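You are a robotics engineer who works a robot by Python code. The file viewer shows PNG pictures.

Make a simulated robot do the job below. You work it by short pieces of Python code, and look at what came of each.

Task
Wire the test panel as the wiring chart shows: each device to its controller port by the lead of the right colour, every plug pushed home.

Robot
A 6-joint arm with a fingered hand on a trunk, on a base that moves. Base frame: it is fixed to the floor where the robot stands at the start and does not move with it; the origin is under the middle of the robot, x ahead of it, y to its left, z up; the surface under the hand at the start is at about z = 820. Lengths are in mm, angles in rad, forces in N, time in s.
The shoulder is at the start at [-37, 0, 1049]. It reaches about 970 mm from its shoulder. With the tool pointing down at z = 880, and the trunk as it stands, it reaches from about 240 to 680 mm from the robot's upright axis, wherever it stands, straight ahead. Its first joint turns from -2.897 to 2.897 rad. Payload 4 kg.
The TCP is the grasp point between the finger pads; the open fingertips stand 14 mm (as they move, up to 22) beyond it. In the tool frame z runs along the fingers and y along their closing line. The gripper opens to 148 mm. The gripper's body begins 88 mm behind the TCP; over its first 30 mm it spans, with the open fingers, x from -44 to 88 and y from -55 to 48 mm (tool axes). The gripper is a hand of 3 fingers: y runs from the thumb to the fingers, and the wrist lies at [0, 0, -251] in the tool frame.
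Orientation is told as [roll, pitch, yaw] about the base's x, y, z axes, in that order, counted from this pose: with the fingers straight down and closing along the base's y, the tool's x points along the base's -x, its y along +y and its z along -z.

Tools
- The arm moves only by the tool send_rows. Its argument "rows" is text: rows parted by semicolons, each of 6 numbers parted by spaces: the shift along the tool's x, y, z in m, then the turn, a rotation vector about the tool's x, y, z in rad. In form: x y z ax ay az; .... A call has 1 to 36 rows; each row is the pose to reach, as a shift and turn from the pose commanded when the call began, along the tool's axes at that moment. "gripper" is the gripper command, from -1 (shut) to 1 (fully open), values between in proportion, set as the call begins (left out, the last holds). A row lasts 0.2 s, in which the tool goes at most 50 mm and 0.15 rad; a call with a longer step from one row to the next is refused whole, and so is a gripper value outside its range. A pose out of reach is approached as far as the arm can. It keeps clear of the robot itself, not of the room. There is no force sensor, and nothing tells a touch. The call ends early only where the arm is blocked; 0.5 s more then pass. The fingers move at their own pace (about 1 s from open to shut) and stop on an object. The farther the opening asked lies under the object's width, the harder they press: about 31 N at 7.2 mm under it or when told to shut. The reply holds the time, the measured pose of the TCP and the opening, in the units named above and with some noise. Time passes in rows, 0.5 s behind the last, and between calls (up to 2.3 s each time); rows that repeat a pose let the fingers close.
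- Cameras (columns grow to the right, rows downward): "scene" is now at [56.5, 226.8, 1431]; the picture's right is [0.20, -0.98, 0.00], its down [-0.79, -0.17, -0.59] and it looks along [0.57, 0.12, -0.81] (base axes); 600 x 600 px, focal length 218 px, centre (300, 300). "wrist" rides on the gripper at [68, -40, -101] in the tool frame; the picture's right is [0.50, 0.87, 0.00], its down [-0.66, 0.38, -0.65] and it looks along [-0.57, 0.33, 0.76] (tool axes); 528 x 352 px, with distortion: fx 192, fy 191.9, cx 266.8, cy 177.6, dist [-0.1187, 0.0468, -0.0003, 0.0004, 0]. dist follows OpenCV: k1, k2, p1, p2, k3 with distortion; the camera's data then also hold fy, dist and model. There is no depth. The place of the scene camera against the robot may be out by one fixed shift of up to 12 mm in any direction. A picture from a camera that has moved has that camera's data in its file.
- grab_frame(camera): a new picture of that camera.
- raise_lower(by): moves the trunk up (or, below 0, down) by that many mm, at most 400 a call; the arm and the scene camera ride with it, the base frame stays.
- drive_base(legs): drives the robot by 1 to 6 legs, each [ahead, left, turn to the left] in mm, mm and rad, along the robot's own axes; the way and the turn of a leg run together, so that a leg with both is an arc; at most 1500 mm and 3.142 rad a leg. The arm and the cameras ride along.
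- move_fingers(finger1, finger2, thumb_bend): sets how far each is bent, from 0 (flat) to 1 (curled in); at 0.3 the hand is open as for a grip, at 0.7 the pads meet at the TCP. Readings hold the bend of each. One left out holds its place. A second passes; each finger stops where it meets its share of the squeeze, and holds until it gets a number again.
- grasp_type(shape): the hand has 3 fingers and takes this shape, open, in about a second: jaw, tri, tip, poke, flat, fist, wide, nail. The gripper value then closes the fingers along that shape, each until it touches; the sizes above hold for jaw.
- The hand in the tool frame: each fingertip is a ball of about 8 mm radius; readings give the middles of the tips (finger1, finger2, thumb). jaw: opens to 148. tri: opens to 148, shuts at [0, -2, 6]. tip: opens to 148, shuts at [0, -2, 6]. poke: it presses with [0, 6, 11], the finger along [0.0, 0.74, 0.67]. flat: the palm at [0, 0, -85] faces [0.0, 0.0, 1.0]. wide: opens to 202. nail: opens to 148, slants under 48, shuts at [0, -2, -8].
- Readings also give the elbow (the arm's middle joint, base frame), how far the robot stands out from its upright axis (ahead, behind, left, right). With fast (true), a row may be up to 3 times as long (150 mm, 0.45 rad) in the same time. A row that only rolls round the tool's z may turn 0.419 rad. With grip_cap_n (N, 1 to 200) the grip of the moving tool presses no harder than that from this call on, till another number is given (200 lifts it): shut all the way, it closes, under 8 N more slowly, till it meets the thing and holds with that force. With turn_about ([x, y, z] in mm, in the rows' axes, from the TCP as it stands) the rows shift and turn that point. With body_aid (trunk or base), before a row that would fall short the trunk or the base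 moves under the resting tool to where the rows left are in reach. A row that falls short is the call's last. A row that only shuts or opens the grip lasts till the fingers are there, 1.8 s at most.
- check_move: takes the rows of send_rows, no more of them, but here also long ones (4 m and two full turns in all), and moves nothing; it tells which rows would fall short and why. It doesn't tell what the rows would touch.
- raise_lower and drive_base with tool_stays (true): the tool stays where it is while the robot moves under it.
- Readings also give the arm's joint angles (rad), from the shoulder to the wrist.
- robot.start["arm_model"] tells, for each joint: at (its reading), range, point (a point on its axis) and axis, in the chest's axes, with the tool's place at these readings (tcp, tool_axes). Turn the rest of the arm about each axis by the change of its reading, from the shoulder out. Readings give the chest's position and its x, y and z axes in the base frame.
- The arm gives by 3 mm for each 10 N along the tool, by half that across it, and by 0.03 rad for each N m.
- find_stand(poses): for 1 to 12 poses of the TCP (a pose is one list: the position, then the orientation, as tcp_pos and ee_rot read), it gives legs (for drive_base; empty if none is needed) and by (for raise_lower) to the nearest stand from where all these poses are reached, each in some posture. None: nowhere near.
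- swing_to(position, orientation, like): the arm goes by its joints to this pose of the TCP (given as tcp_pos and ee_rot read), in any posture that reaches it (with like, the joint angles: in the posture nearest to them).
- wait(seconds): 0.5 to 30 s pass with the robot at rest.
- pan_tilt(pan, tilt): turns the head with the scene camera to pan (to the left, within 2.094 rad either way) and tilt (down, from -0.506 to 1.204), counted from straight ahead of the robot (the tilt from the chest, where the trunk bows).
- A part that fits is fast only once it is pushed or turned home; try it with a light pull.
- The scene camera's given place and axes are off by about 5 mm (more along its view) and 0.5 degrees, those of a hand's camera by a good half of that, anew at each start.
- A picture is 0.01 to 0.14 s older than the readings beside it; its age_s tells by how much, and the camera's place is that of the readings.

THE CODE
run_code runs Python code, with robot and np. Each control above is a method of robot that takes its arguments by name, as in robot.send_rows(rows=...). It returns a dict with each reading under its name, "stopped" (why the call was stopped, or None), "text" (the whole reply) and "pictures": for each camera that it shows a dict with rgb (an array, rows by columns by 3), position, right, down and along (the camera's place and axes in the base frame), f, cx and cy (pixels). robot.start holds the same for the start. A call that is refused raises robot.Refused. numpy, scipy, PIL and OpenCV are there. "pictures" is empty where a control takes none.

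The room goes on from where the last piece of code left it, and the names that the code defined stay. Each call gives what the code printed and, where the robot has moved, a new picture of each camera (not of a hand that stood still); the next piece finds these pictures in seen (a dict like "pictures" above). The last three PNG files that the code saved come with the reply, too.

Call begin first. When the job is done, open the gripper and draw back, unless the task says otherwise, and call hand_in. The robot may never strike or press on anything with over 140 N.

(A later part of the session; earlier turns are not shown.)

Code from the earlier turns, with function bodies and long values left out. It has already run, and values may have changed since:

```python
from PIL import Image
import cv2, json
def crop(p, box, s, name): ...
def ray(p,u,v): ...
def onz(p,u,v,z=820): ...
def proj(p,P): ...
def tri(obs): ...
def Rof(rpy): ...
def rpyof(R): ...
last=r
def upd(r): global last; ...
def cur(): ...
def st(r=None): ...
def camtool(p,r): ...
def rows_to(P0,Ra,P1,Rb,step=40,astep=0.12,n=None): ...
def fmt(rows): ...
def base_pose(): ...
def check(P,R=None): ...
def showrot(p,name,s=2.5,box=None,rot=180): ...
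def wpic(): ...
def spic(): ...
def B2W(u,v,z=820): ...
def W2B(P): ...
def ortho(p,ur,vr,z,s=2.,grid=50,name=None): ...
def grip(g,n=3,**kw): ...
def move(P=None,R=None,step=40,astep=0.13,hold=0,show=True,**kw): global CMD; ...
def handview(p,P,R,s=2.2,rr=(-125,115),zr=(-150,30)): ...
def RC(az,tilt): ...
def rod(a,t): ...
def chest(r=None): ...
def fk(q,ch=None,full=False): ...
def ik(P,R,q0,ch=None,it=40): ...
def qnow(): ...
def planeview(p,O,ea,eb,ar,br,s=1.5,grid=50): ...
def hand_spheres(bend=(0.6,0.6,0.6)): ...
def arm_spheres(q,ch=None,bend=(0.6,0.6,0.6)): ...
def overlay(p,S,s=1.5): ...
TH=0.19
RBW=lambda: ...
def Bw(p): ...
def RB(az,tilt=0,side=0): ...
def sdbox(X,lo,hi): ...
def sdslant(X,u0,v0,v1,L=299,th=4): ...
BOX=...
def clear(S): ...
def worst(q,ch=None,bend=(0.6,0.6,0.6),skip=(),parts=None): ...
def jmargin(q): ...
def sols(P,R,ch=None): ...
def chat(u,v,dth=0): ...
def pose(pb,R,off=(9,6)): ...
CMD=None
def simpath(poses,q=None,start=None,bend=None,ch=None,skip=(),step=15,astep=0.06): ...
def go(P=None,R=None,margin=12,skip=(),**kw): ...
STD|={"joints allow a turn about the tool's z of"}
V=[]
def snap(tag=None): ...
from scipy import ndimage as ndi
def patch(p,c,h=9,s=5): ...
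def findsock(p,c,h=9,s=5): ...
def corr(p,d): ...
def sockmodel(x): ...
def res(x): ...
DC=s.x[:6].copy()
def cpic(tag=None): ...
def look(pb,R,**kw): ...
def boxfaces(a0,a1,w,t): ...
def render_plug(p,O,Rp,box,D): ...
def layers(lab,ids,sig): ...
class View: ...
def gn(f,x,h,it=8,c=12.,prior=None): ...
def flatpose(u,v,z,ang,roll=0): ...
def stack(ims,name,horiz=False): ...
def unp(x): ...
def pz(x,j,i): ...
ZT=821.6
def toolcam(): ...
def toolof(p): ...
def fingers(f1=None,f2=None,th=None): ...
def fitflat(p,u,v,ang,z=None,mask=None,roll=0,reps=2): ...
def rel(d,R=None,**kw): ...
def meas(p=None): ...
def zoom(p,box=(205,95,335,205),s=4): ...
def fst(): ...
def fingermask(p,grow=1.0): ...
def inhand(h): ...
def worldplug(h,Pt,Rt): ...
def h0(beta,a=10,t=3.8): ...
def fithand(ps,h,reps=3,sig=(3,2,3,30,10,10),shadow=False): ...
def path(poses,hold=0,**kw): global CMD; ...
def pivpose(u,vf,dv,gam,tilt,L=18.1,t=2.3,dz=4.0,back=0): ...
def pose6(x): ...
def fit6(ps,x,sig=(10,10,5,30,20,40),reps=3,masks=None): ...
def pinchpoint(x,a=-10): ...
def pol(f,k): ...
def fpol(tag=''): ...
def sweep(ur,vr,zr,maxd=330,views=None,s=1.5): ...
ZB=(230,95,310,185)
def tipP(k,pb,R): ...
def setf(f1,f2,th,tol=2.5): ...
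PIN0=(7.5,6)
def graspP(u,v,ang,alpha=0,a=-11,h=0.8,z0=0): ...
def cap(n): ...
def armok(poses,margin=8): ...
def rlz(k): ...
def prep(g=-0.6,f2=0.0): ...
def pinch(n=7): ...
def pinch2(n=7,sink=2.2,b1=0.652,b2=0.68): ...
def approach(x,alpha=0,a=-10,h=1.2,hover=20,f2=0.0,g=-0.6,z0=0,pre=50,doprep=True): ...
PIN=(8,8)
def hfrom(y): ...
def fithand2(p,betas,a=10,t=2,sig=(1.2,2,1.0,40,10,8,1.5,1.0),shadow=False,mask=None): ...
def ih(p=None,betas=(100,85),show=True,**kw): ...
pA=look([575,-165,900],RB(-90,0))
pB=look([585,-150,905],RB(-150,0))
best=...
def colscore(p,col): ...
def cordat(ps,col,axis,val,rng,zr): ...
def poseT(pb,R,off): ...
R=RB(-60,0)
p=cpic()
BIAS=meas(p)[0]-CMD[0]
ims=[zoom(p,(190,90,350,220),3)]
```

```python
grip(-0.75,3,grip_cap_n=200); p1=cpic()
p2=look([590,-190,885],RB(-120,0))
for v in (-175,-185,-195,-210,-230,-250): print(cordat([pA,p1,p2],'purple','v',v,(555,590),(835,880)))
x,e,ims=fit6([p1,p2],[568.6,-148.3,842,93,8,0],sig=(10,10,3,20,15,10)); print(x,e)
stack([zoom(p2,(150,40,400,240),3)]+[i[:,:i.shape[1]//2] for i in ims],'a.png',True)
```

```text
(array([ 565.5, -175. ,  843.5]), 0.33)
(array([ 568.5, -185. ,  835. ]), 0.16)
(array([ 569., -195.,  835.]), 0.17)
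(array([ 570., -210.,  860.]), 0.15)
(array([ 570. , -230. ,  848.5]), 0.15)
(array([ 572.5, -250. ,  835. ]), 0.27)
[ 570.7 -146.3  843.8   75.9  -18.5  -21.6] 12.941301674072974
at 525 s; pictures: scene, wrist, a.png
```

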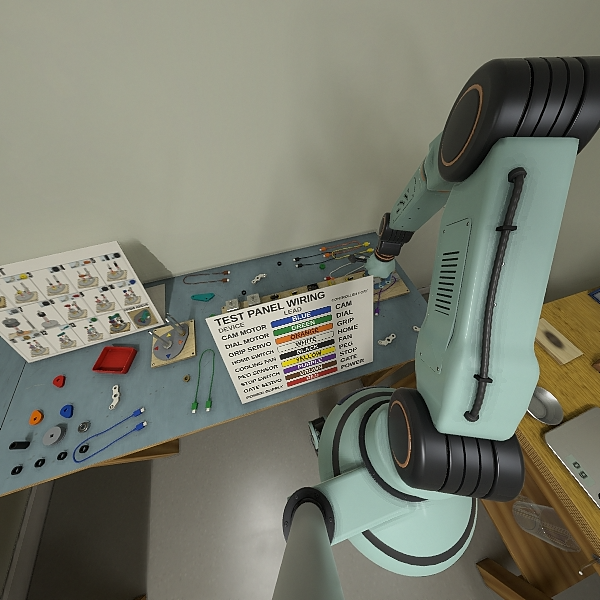

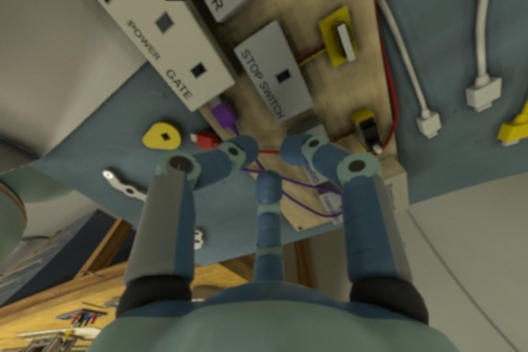

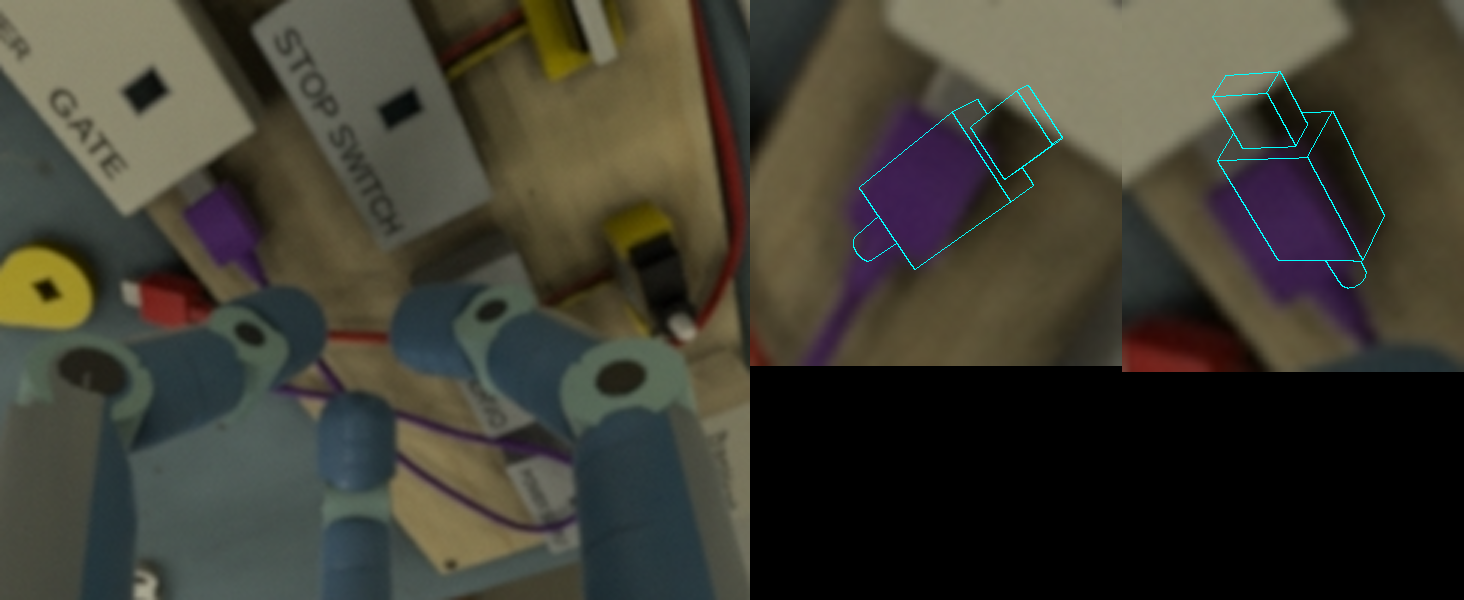

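```python
prep(-0.2,0.2)
p1=look([585,-290,915],RB(-90,-25)); p2=look([600,-290,915],RB(-150,0)); p3=look([560,-290,915],RB(-40,0))
ortho(p1,(480,700),(-380,-130),848,4,grid=20,name='a.png')
for v in (-240,-260,-280,-300): print(cordat([p1,p2,p3],'purple','v',v,(555,582),(835,880)),cordat([p1,p2,p3],'purple','v',v,(582,640),(835,880)))
```

```text
(array([ 579. , -240. ,  846.5]), 0.56) (array([ 582., -240.,  835.]), 0.17)
(array([ 574., -260.,  854.]), 0.32) (array([ 604. , -260. ,  855.5]), 0.19)
(array([ 581.5, -280. ,  853.5]), 0.4) (array([ 582., -280.,  854.]), 0.4)
(array([ 579.5, -300. ,  836. ]), 0.04) (array([ 624.5, -300. ,  857. ]), 0.74)
at 535 s; pictures: scene, wrist, a.png
```

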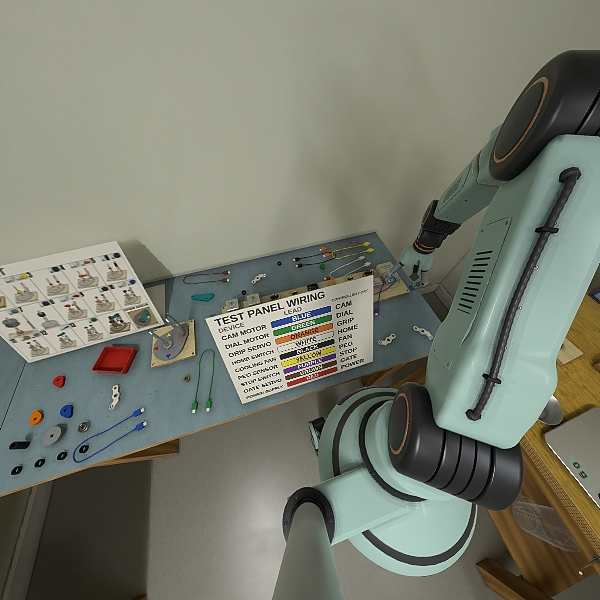

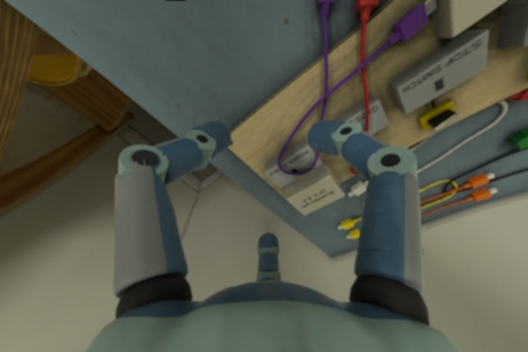

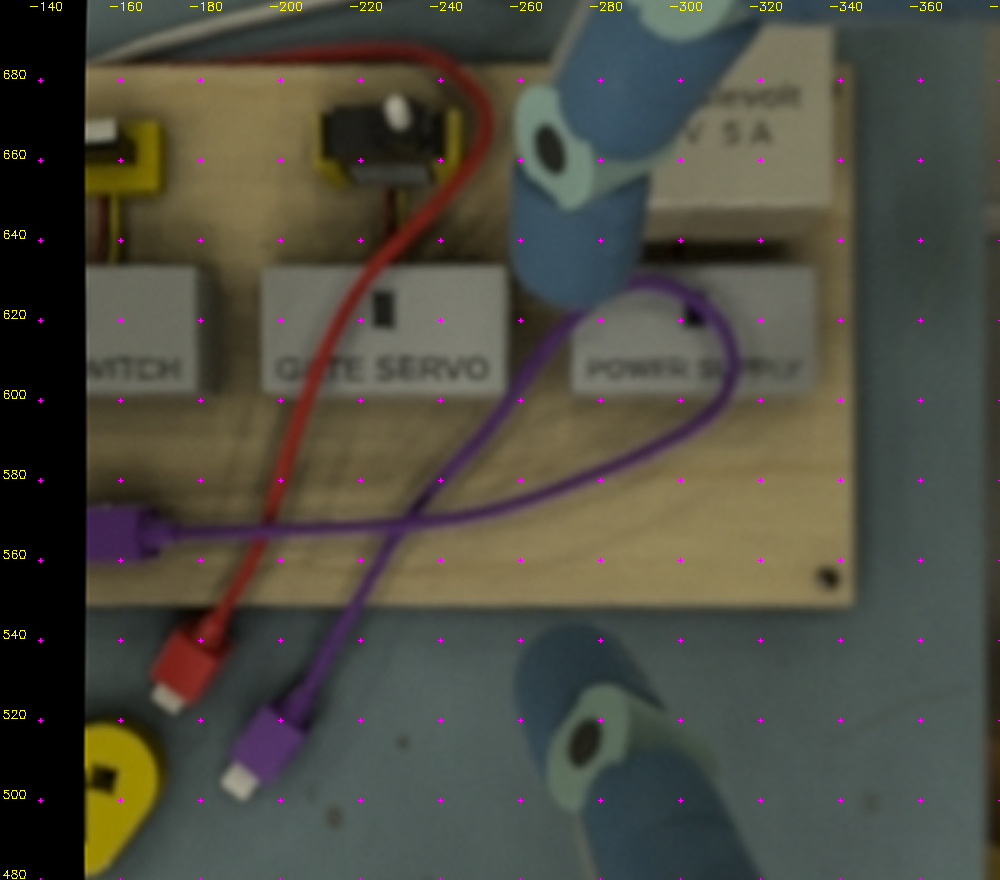

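```python
R=RB(-50,0)
grip(-0.8,3,grip_cap_n=200)
go(poseT([574,-265,880],R,[0,0,6])-BIAS,R,hold=2,show=False); p=cpic(); BIAS=meas(p)[0]-CMD[0]; ZB4=(190,90,350,220); ims=[zoom(p,ZB4,3)]
go(poseT([574,-265,850],R,[0,0,6])-BIAS,R,hold=2,step=8,show=False,margin=-4); ims.append(zoom(cpic(),ZB4,3))
grip(-1,3,grip_cap_n=12); fpol(); ims.append(zoom(cpic(),ZB4,3))
rel([0,0,50],step=10,hold=1,show=False); fpol(); ims.append(zoom(cpic(),ZB4,3))
stack(ims,'a.png',True)
```

```text
541.9 [0.7, 0.7, 0.7] (r  6.6 l  0.5 z  7.4) (r  6.4 l -0.6 z  6.7) (r  5.2 l  0.1 z  6.6)
 543.6 [0.69, 0.7, 0.7] (r  7.1 l -0.1 z  7.2) (r  7.6 l -0.1 z  6.6) (r  5.8 l -0.2 z  6.5)
at 544 s; pictures: scene, wrist, a.png
```

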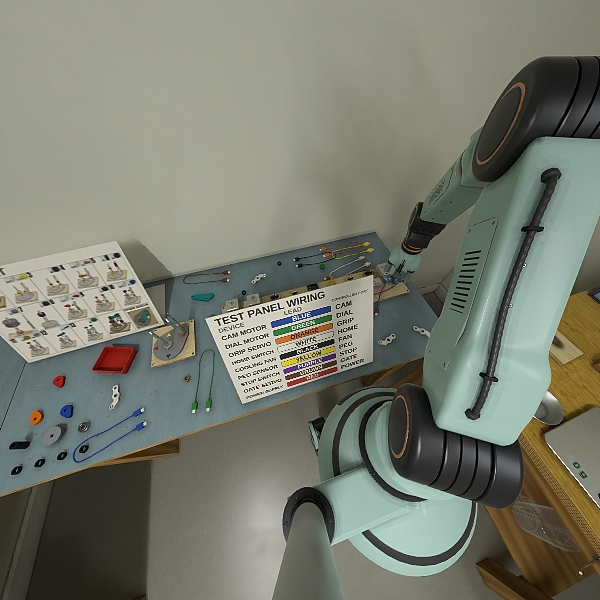

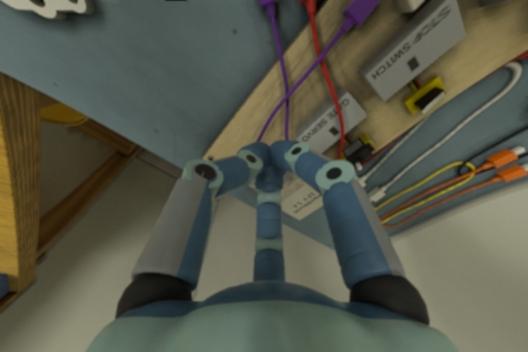

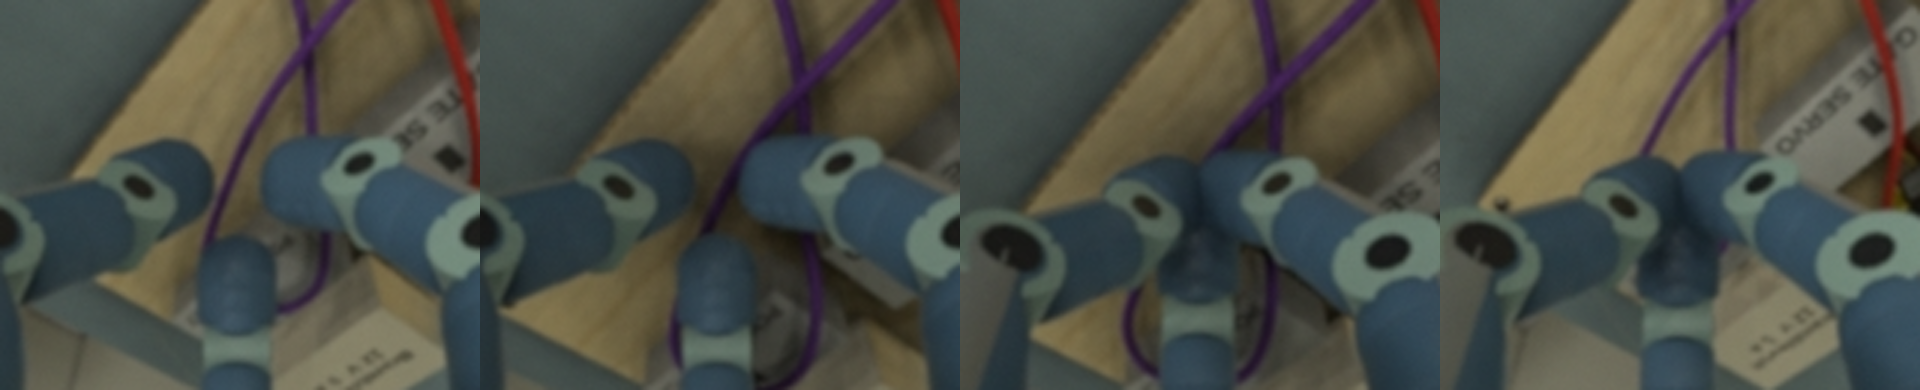

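```python
go(Bw([640,-200,960]),RB(-90,0),show=False)
prep(-0.3,0.1)
p1=look([715,-90,900],RB(-90,0))
a_=ortho(p1,(660,800),(-150,20),ZT+6,4,grid=10)
x,e,im=fitflat(p1,703,-68,76); print(x,e); xB=x
def body(x,a=-9): return np.array([x[0]+a*np.cos(np.radians(x[2])),x[1]+a*np.sin(np.radians(x[2]))])
def drag(c0,c1,ztop,R,press=1.0,z1=None):
    global BIAS
    grip(-1,4,grip_cap_n=30)
    go(poseT([*c0,ztop+25],R,[0,0,6])-BIAS,R,hold=2,show=False,margin=3); BIAS=meas()[0]-CMD[0]
    move(poseT([*c0,ztop+7-press],R,[0,0,6])-BIAS,R,hold=1,step=5,show=False); print('pressed back',(meas()[0]-CMD[0]-BIAS)[2].round(1))
    move(poseT([*c1,(z1 or ztop)+7-press],R,[0,0,6])-BIAS,R,hold=1,step=6,show=False)
    rel([0,0,30],step=10,show=False)
drag(body(x),[738,-25],831,RB(0,0))
prep(-0.3,0.1)
p1=look([735,-40,900],RB(-90,0))
stack([a_,ortho(p1,(660,800),(-120,50),ZT+6,4,grid=10)],'a.png',True)
```

```text
[703.6 -67.9  70.6] 9.332832451010834
Traceback (most recent call last):
  File "code77", line 15, in <module>
    drag(body(x),[738,-25],831,RB(0,0))
    ~~~~^^^^^^^^^^^^^^^^^^^^^^^^^^^^^^^
  File "code77", line 11, in drag
    go(poseT([*c0,ztop+25],R,[0,0,6])-BIAS,R,hold=2,show=False,margin=3); BIAS=meas()[0]-CMD[0]
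    ~~^^^^^^^^^^^^^^^^^^^^^^^^^^^^^^^^^^^^^^^^^^^^^^^^^^^^^^^^^^^^^^^^^^
  File "code23", line 17, in go
    if not s['ok'] or s['clear'][0]<margin: raise RuntimeError('path check: %s'%s)
                                            ^^^^^^^^^^^^^^^^^^^^^^^^^^^^^^^^^^^^^^
RuntimeError: path check: {'ok': np.True_, 'why': '', 'q': array([ 0.1,  0.8,  0. ,  1.6,  0. ,  0.6, -1.2]), 'clear': (-7.9, 'small', 'finger'), 'jm': np.float64(0.95), 'dq': np.float64(0.06)}
at 557 s; pictures: scene, wrist
```

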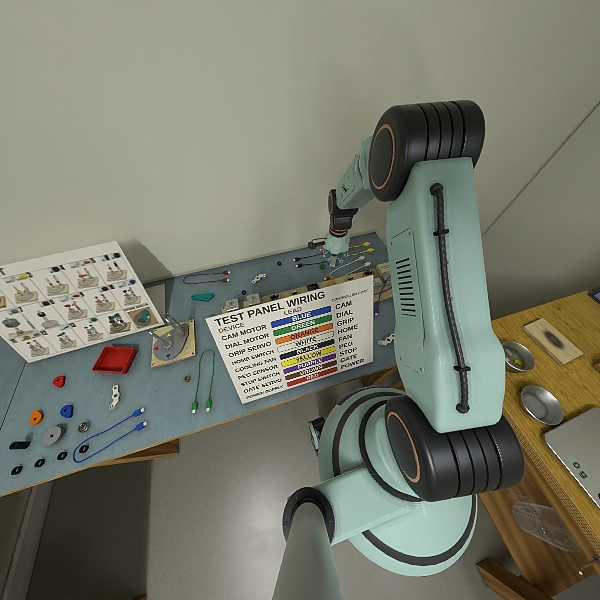

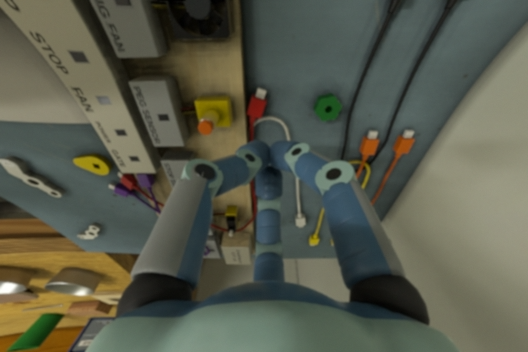

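```python
p2=cpic()
def blobpx(p,col,P,rad=14,open_=0):
    q=proj(p,P); s=colscore(p,col); Y,X=np.mgrid[0:s.shape[0],0:s.shape[1]]; m=(s>0.3)&(np.hypot(X-q[0],Y-q[1])<rad)
    if open_: m=ndi.binary_opening(m,np.ones((open_,open_)))
    lab,k=ndi.label(m)
    if k==0: return None
    j=np.argmax(ndi.sum(m,lab,range(1,k+1)))+1; cy,cx=ndi.center_of_mass(lab==j); return cx,cy
obs=[]
for p in [corr(v,DC) for v in V]:
    P=Bw([668,-76,875]); d=P-p['position']; q=proj(p,P)
    if np.linalg.norm(d)<260 and d@p['along']>40 and 20<q[0]<510 and 15<q[1]<135:
        b=blobpx(p,'orange',P,20,3)
        if b: obs.append((p,*b))
X_,rs=tri(obs); print(len(obs),W2B(X_),np.abs(rs).max(1))
Image.fromarray(planeview(corr(V[-4],DC),Bw([668,0,0]),Bw([0,-1,0]),[0,0,1],(110,360),(820,900),4,grid=10)).save('a.png')
```

```text
11 [663.3 -75.3 872.7] [0.5 1.  1.  0.8 0.7 1.6 0.7 1.2 1.4 2.1 0.6]
at 557 s; pictures: a.png
```

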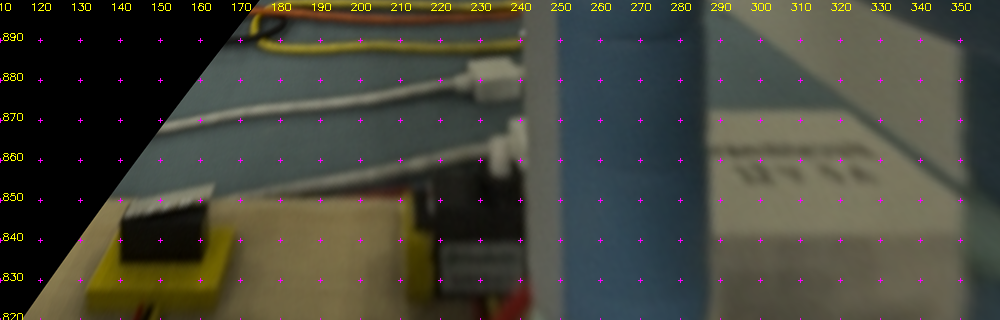

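```python
BOX.pop('small')
BOX.update(pegb=([651,-89,820],[677,-63,848]),pegc=([657,-82,820],[670,-69,877]),sw1=([653,58,820],[674,94,856]),sw2=([653,-170,820],[674,-134,856]),
  sv1=([653,133,820],[674,171,869]),sv2=([653,-247,820],[674,-209,869]),fan=([642,-21,820],[685,21,847]))
drag(body(xB),[738,-25],831,RB(0,0))
prep(-0.3,0.1)
p1=look([735,-40,900],RB(-90,0))
stack([a_,ortho(p1,(660,800),(-120,50),ZT+6,4,grid=10)],'a.png',True)
```

```text
pressed back 2.1
at 573 s; pictures: scene, wrist, a.png
```

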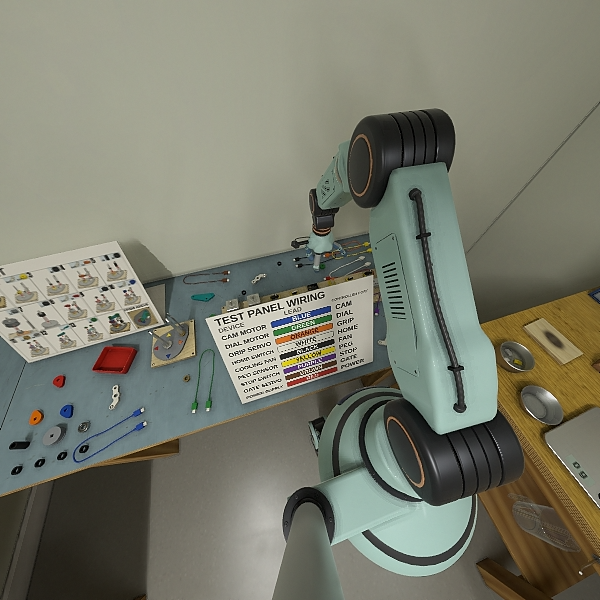

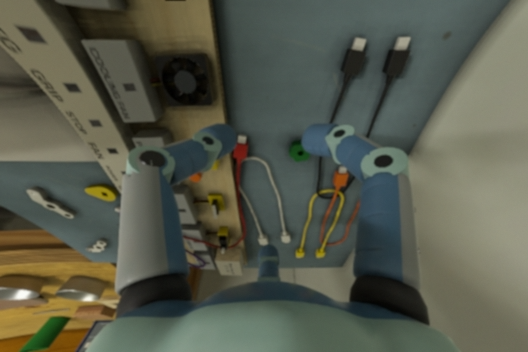

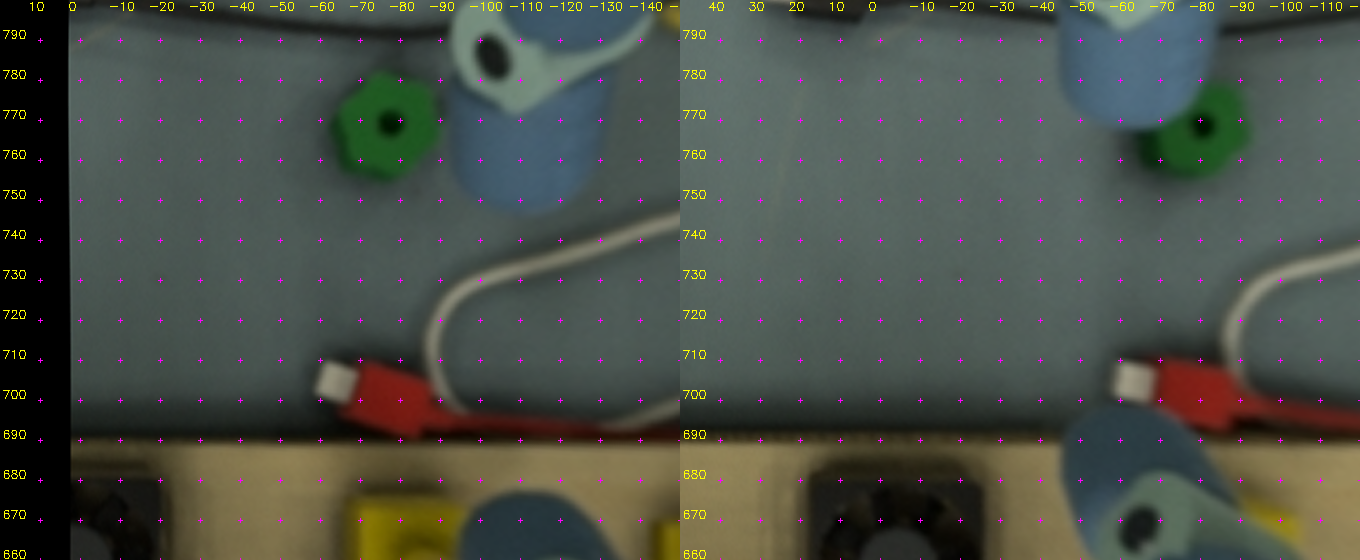

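```python
R=RB(180,0); R=RB(-60,0); print(simpath([(poseT([702,-78,856],R,[0,0,6]),R)],bend=[.7,.7,.7]))
R=RB(0,0); grip(-1,4,grip_cap_n=30)
go(poseT([702.5,-78,856],R,[0,0,6])-BIAS,R,hold=2,show=False,margin=3); BIAS=meas()[0]-CMD[0]; fpol(); ims=[zoom(cpic(),ZB4,2.5)]
for z in (841,839.5,838,836.5,835):
    move(poseT([702.5,-78,z],R,[0,0,6])-BIAS,R,hold=1,step=5,show=False); print(z,W2B(meas()[0]-CMD[0]-BIAS))
ims.append(zoom(cpic(),ZB4,2.5))
for c in ([715,-76],[730,-66]):
    move(poseT([*c,835],R,[0,0,6])-BIAS,R,hold=1,step=4,show=False); print(W2B(meas()[0]-CMD[0]-BIAS)); ims.append(zoom(cpic(),ZB4,2.5))
stack(ims,'a.png',True)
```

```text
{'ok': np.True_, 'why': '', 'q': array([ 0.1,  0.8,  0. ,  1.6,  0. ,  0.6, -0.2]), 'clear': (-7.9, 'pegc', 'finger'), 'jm': np.float64(0.95), 'dq': np.float64(0.07)}
 581.4 [0.7, 0.71, 0.7] (r  6.4 l  1.1 z  7.7) (r  6.2 l -0.9 z  5.8) (r  3.7 l -0.3 z  5.7)
841 [-1.4 -0.1 -0.5]
839.5 [-0.8 -0.1  0.8]
838 [-0.9 -0.   2.2]
836.5 [-0.9  0.1  3.5]
835 [-1.   0.7  4.4]
[-1.8  0.   4. ]
[ 0.1  0.8 -0.9]
at 587 s; pictures: scene, wrist, a.png
```

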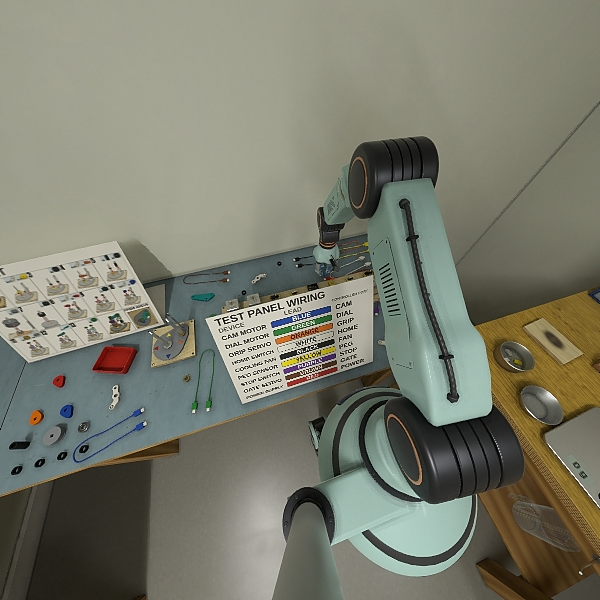

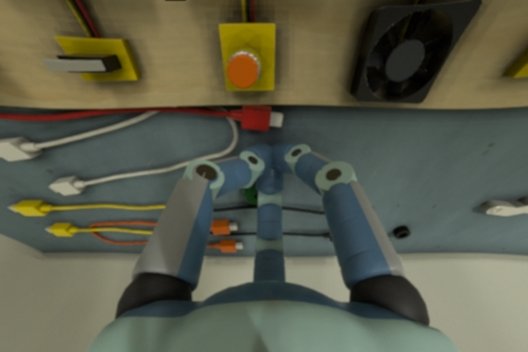

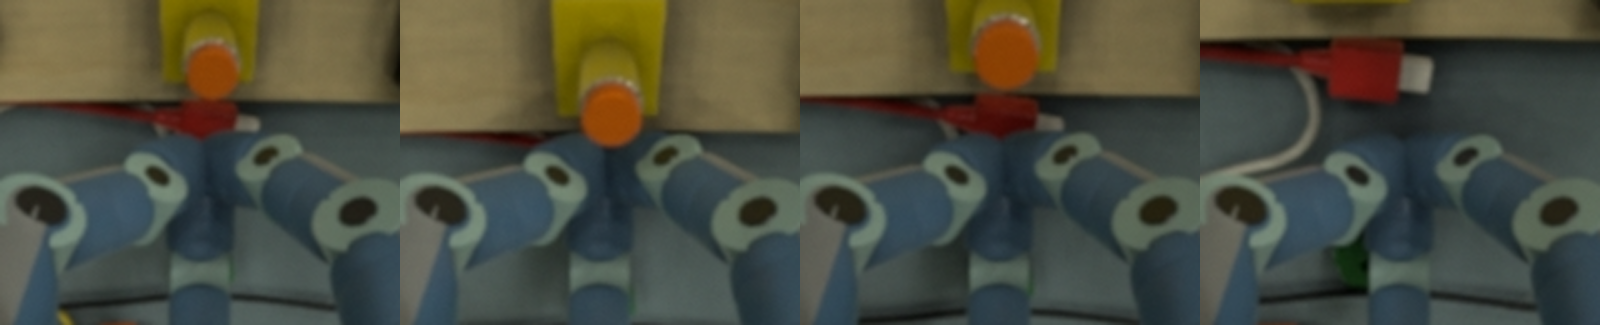

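```python
rel([0,0,80],step=20,show=False)
go(Bw([640,-200,960]),RB(-90,0),show=False)
prep(-0.3,0.1)
p1=look([520,-215,880],RB(-90,0)); p2=look([530,-205,885],RB(-140,0))
stack([ortho(p1,(450,600),(-280,-130),829,4.5,grid=10),ortho(p2,(450,600),(-280,-130),829,4.5,grid=10)],'a.png',True)
```

```text
at 598 s; pictures: scene, wrist, a.png
```

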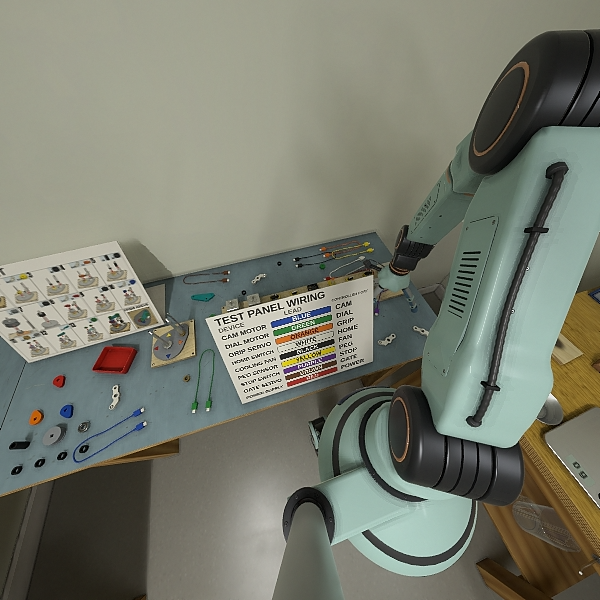

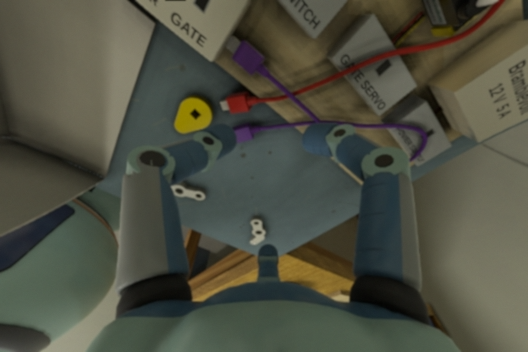

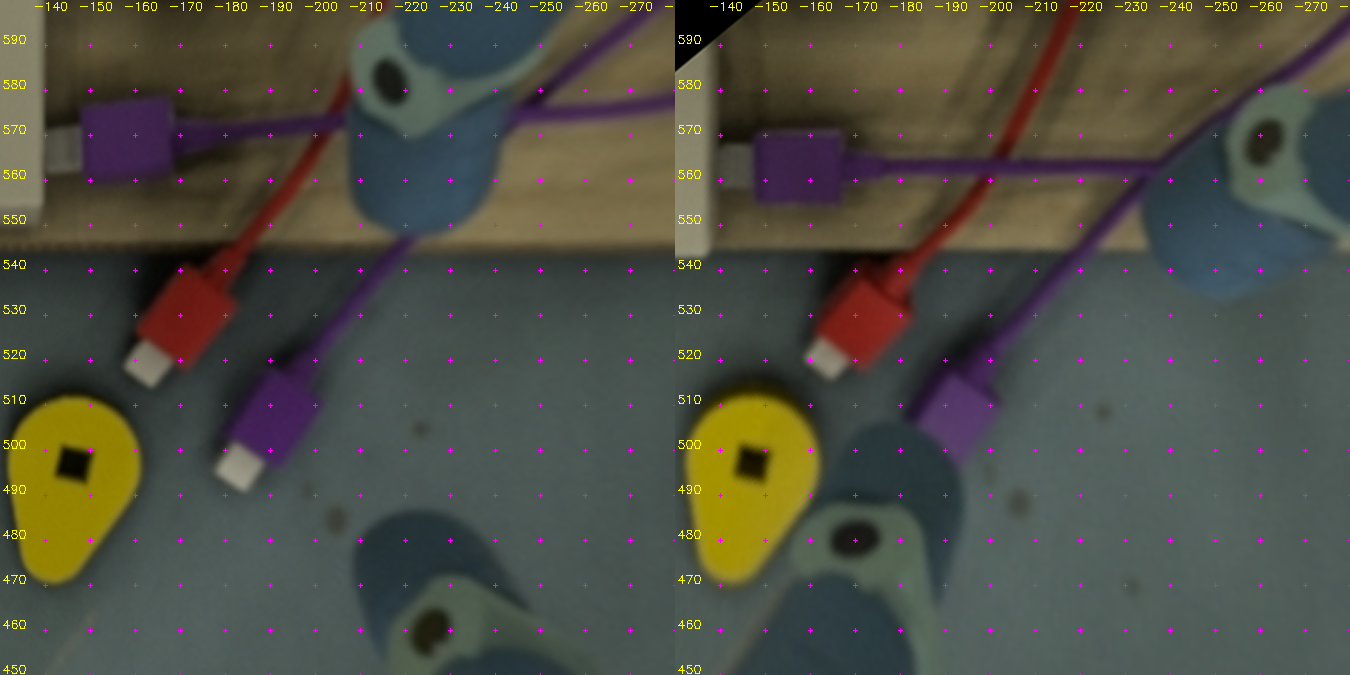

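```python
def pushprep():
    grip(-0.6,4,grip_cap_n=200); fingers(None,0.0,None); fingers(0.8,None,None); upd(robot.wait(seconds=0.7)); fpol('push')
def push(pts,R,z=829.8,up=30):
    global BIAS
    go(tipP(2,[*pts[0],z+22],R),R,hold=2,show=False,margin=3); BIAS=meas()[0]-CMD[0]
    armok([(tipP(2,[*c,z],R),R) for c in pts]); ims=[]
    move(tipP(2,[*pts[0],z],R),R,step=6,hold=1,show=False); p=cpic(); print('down',W2B(meas(p)[0]-CMD[0]-BIAS)); ims.append(zoom(p,ZB4,3))
    for c in pts[1:]: move(tipP(2,[*c,z],R),R,step=4,show=False)
    ims.append(zoom(cpic(),ZB4,3)); rel([0,0,up],step=10,show=False); return ims
pushprep()
ims=push([(507,-172),(503,-186),(498,-204)],RB(-70,0))
prep(-0.3,0.0)
p1=look([515,-235,880],RB(-70,0))
stack(ims+[ortho(p1,(450,600),(-280,-130),829,4,grid=10)],'a.png',True)
```

```text
push 603.4 [0.8, 0.04, 0.62] (r -7.5 l  0.5 z -8.6) (r110.8 l  0.2 z-12.8) (r 23.2 l  0.3 z  5.8)
down [-0.8  0.2  0.3]
at 614 s; pictures: scene, wrist, a.png
```

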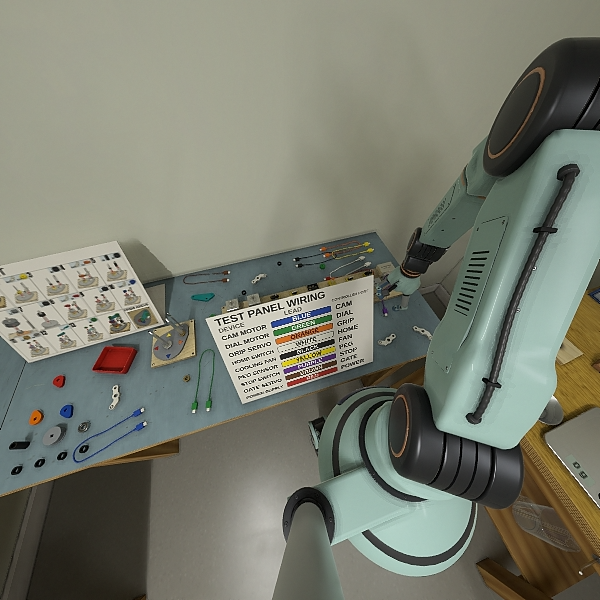

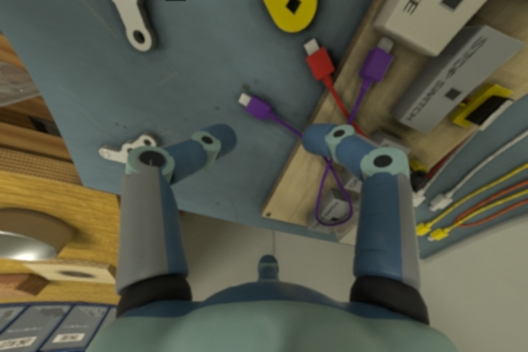

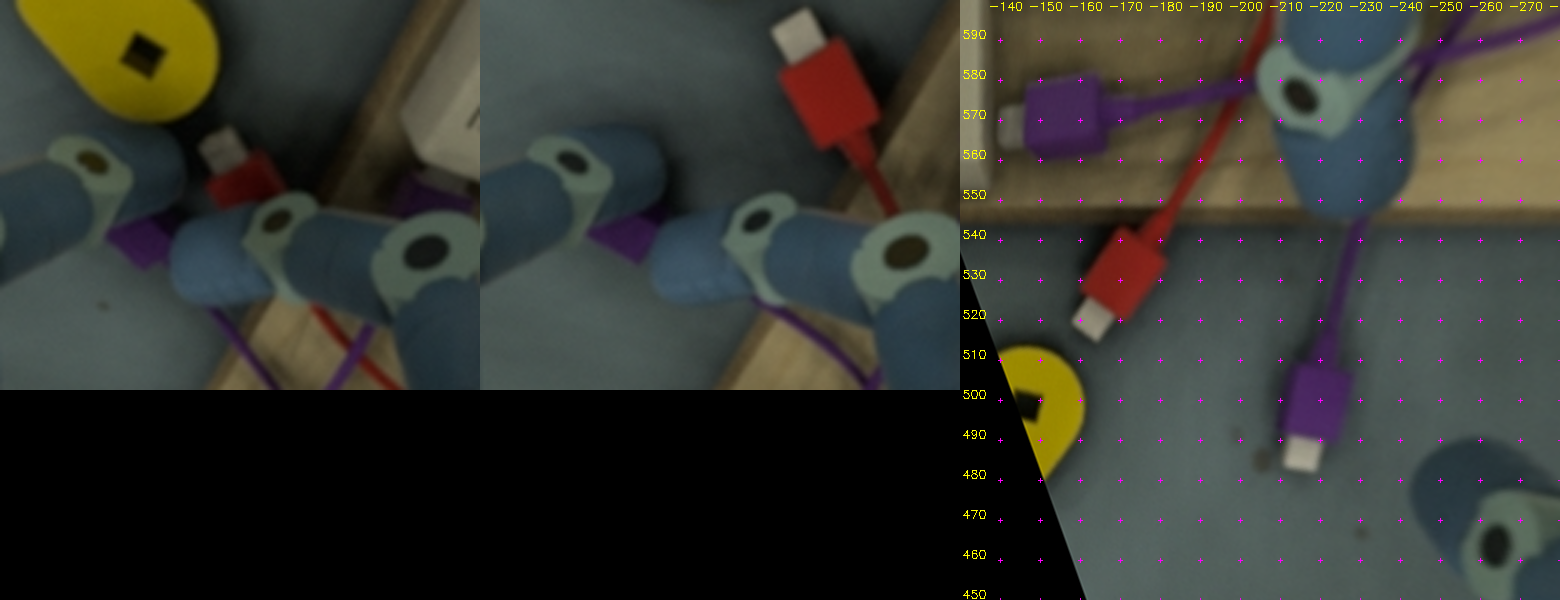

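```python
def robuv(): x,y,h=last['robot x, y, heading']; b=W2B([x,y,0]); return b[0],b[1],h
def stand(u,v,**kw):
    global CMD
    x,y,h=last['robot x, y, heading']; d=Bw([u,v,0])[:2]-[x,y]; c,s_=np.cos(h),np.sin(h)
    r=upd(robot.drive_base(legs=[[float(c*d[0]+s_*d[1]),float(-s_*d[0]+c*d[1]),float(TH-h)]],**kw)); CMD=None
    print('stand',np.round(robuv(),1),r['stopped'],[l for l in r['text'].split('\n') if l.split(':')[0] not in STD])
print(robuv())
go(Bw([580,-260,930]),RB(-70,0),show=False)
stand(90,0)
p1=look([505,-235,875],RB(-70,0)); p2=look([515,-220,875],RB(-10,8))
x6,e,ims=fit6([p1,p2],[490,-216,827,170,12,0],sig=(10,10,3,20,10,8)); print(x6,e)
def approach6(x6,tilt=0,a=-10,f2=0.0,floor=ZT,pre=40,doprep=True,dyaw=0,dz=0.0):
    global BIAS
    R=RB(x6[3]-180+dyaw,tilt)
    def tgt(x):
        pp=pinchpoint(x,a); pp[2]=max(pp[2]+dz,floor+8.4); return pp
    P=pose(tgt(x6),R,PIN0); armok([(P+[0,0,pre],R),(P,R)])
    go(P+[0,0,pre]-BIAS,R,show=False,margin=6)
    if doprep: prep(-0.6,f2)
    go(P+[0,0,18]-BIAS,R,hold=2,margin=2,show=False)
    p=cpic(); BIAS=meas(p)[0]-CMD[0]; x,e,ims=fit6([p],x6,sig=(3,3,0.05,6,1,1)); Pt,Rt=toolof(p); pp=tgt(x)
    P=pose(pp,R,PIN0); d=P-Pt; d[2]=P[2]-(Pt[2]+last['tcp_pos'][2])/2; print(x,round(e,1),d)
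    if np.abs(d[:2]).max()>5: raise RuntimeError('fit jumped')
    rel(d,step=8,hold=2,show=False); print('z above target %.1f'%(meas()[0][2]-P[2])); return x,pp
def pinch3(n=12,sink=2.0,bt=0.664,bf=0.70):
    fingers(0.65,None,0.652); upd(robot.wait(seconds=0.5)); fpol('near')
    rel([0,0,-sink],step=1,hold=1,show=False,grip_cap_n=n)
    fingers(bf,None,bt); upd(robot.wait(seconds=1.5)); fpol('pinch')
x6,pp=approach6(x6,tilt=8); ims=[i[:,:i.shape[1]//2] for i in ims]+[zoom(cpic(),ZB,3)]
pinch3(sink=1.5); ims.append(zoom(cpic(),ZB,3))
rel([0,0,15],step=5,hold=2,show=False); y,im=ih(betas=(85,95)); ims.append(im)
stack(ims,'a.png',True)
```

```text
(np.float64(165.99311965973396), np.float64(3.2084615673621357), 0.194)
stand [92.3 -2.8  0.2] None []
[ 490.  -218.1  827.1  170.5   13.7   -4.9] 5.396520360268609
[ 490.1 -216.7  827.1  170.2   13.6   -4.1] 4.6 [  0.7  -0.8 -17.7]
z above target -0.1
near 628.6 [0.66, 0.0, 0.65] (r 16.3 l -0.4 z  6.0) (r113.7 l -0.7 z-14.0) (r 16.4 l  0.1 z  6.1)
pinch 632.8 [0.67, 0.0, 0.66] (r 13.2 l  0.5 z  8.7) (r113.7 l -0.7 z-14.0) (r 16.4 l  0.0 z  5.9)
in-hand [ 7.8 -0.3  7.9 90.6 -7.2  7.2  9.7  2. ] 4.3  634.2 [0.65, 0.0, 0.67] (r 15.6 l -0.2 z  9.2) (r113.7 l -0.7 z-14.0) (r 14.7 l  0.2 z  6.9)
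at 634 s; pictures: scene, wrist, a.png
```

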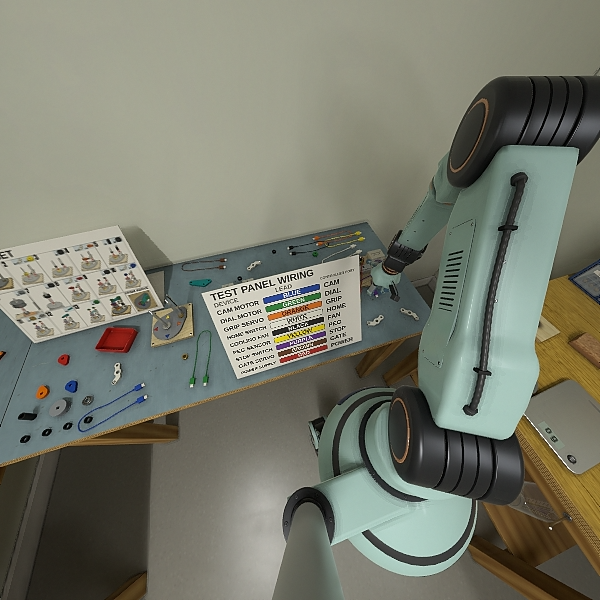

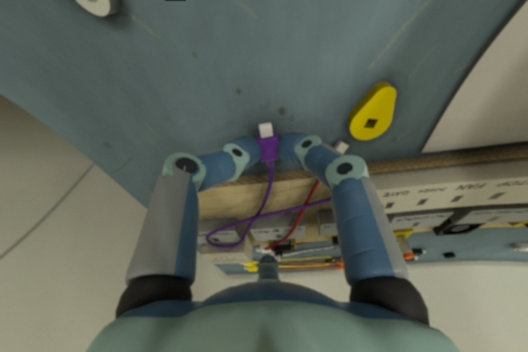

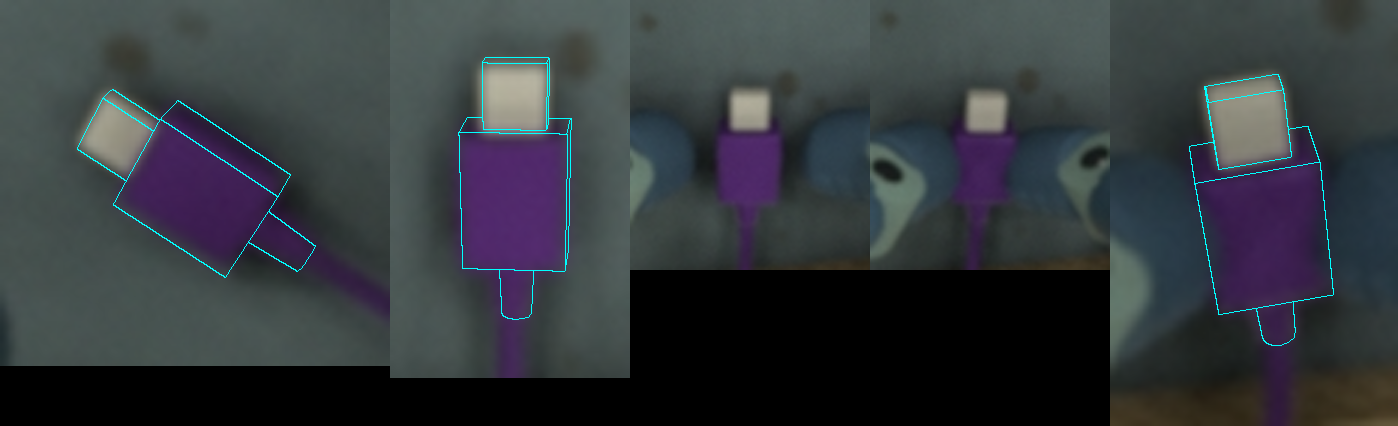

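```python
R=RB(-10,4)
go(pose([520,-245,930],R,PIN),R,show=False,step=20)
R=RB(-60,0); go(pose([555,-240,1060],R,PIN),R,show=False,step=25)
R=RB(-90,0); go(pose([555,-230,1210],R,PIN),R,show=False,step=25,hold=3)
y,im=ih(betas=(95,110)); 
upd(robot.pan_tilt(pan=-0.75,tilt=0.8)); sp=spic(); q=proj(sp,Bw([550,-240,1020])).astype(int)
stack([cv2.resize(sp['rgb'][q[1]-110:q[1]+110,q[0]-90:q[0]+90],None,fx=4,fy=4,interpolation=cv2.INTER_CUBIC),im],'a.png',True)
```

```text
in-hand [  8.    0.2   8.3 105.2  -8.    7.5  10.2   2.3] 5.0  639.9 [0.64, 0.0, 0.67] (r 15.6 l -0.2 z  9.2) (r113.7 l -0.7 z-14.0) (r 14.7 l  0.2 z  6.9)
at 642 s; pictures: scene, wrist, a.png
```

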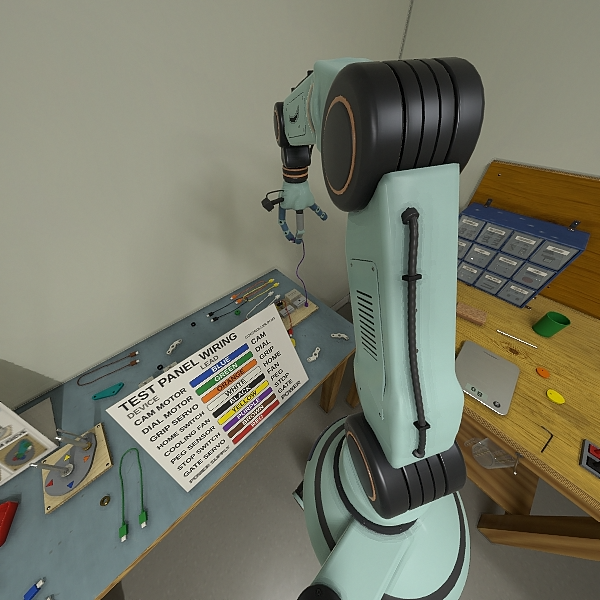

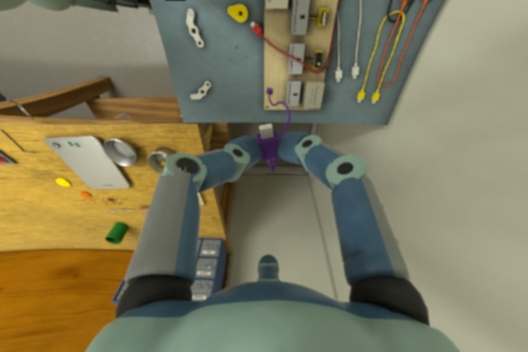

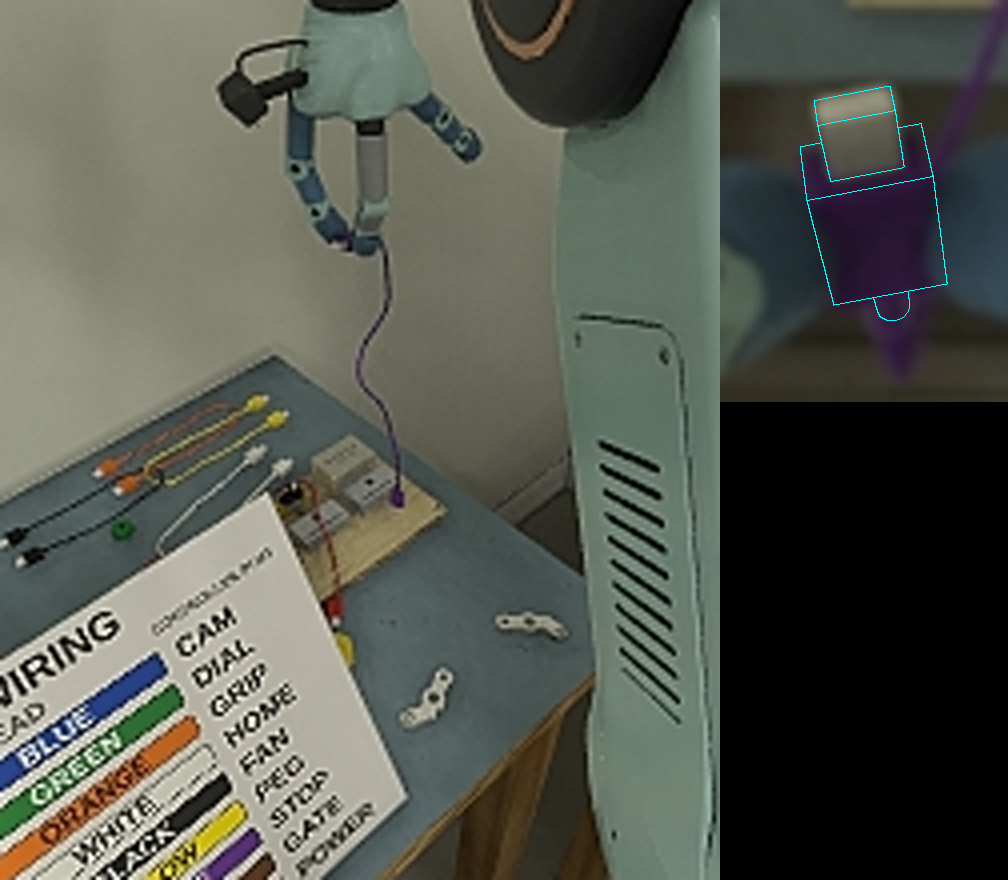

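```python
R=RB(-90,0)
go(pose([470,-265,1215],R,PIN),R,show=False,step=15,hold=5)
sp=spic(); ims=[cv2.resize(sp['rgb'][220:420,220:380],None,fx=3,fy=3,interpolation=cv2.INTER_CUBIC)]
go(pose([470,-265,1165],R,PIN),R,show=False,step=12,hold=2)
go(pose([520,-225,1020],R,PIN),R,show=False,step=15)
go(pose([505,-215,900],R,PIN),R,show=False,step=15,hold=2)
sp=spic(); ims.append(cv2.resize(sp['rgb'][260:420,220:380],None,fx=3.75,fy=3.75,interpolation=cv2.INTER_CUBIC))
y,im=ih(betas=(95,110)); stack(ims+[im],'a.png',True)
```

```text
in-hand [  7.6   0.    8.3 101.4  -6.3   8.1   9.5   2.5] 5.9  652.2 [0.64, 0.0, 0.67] (r 15.6 l -0.2 z  9.2) (r113.7 l -0.7 z-14.0) (r 14.7 l  0.2 z  6.9)
at 652 s; pictures: scene, wrist, a.png
```

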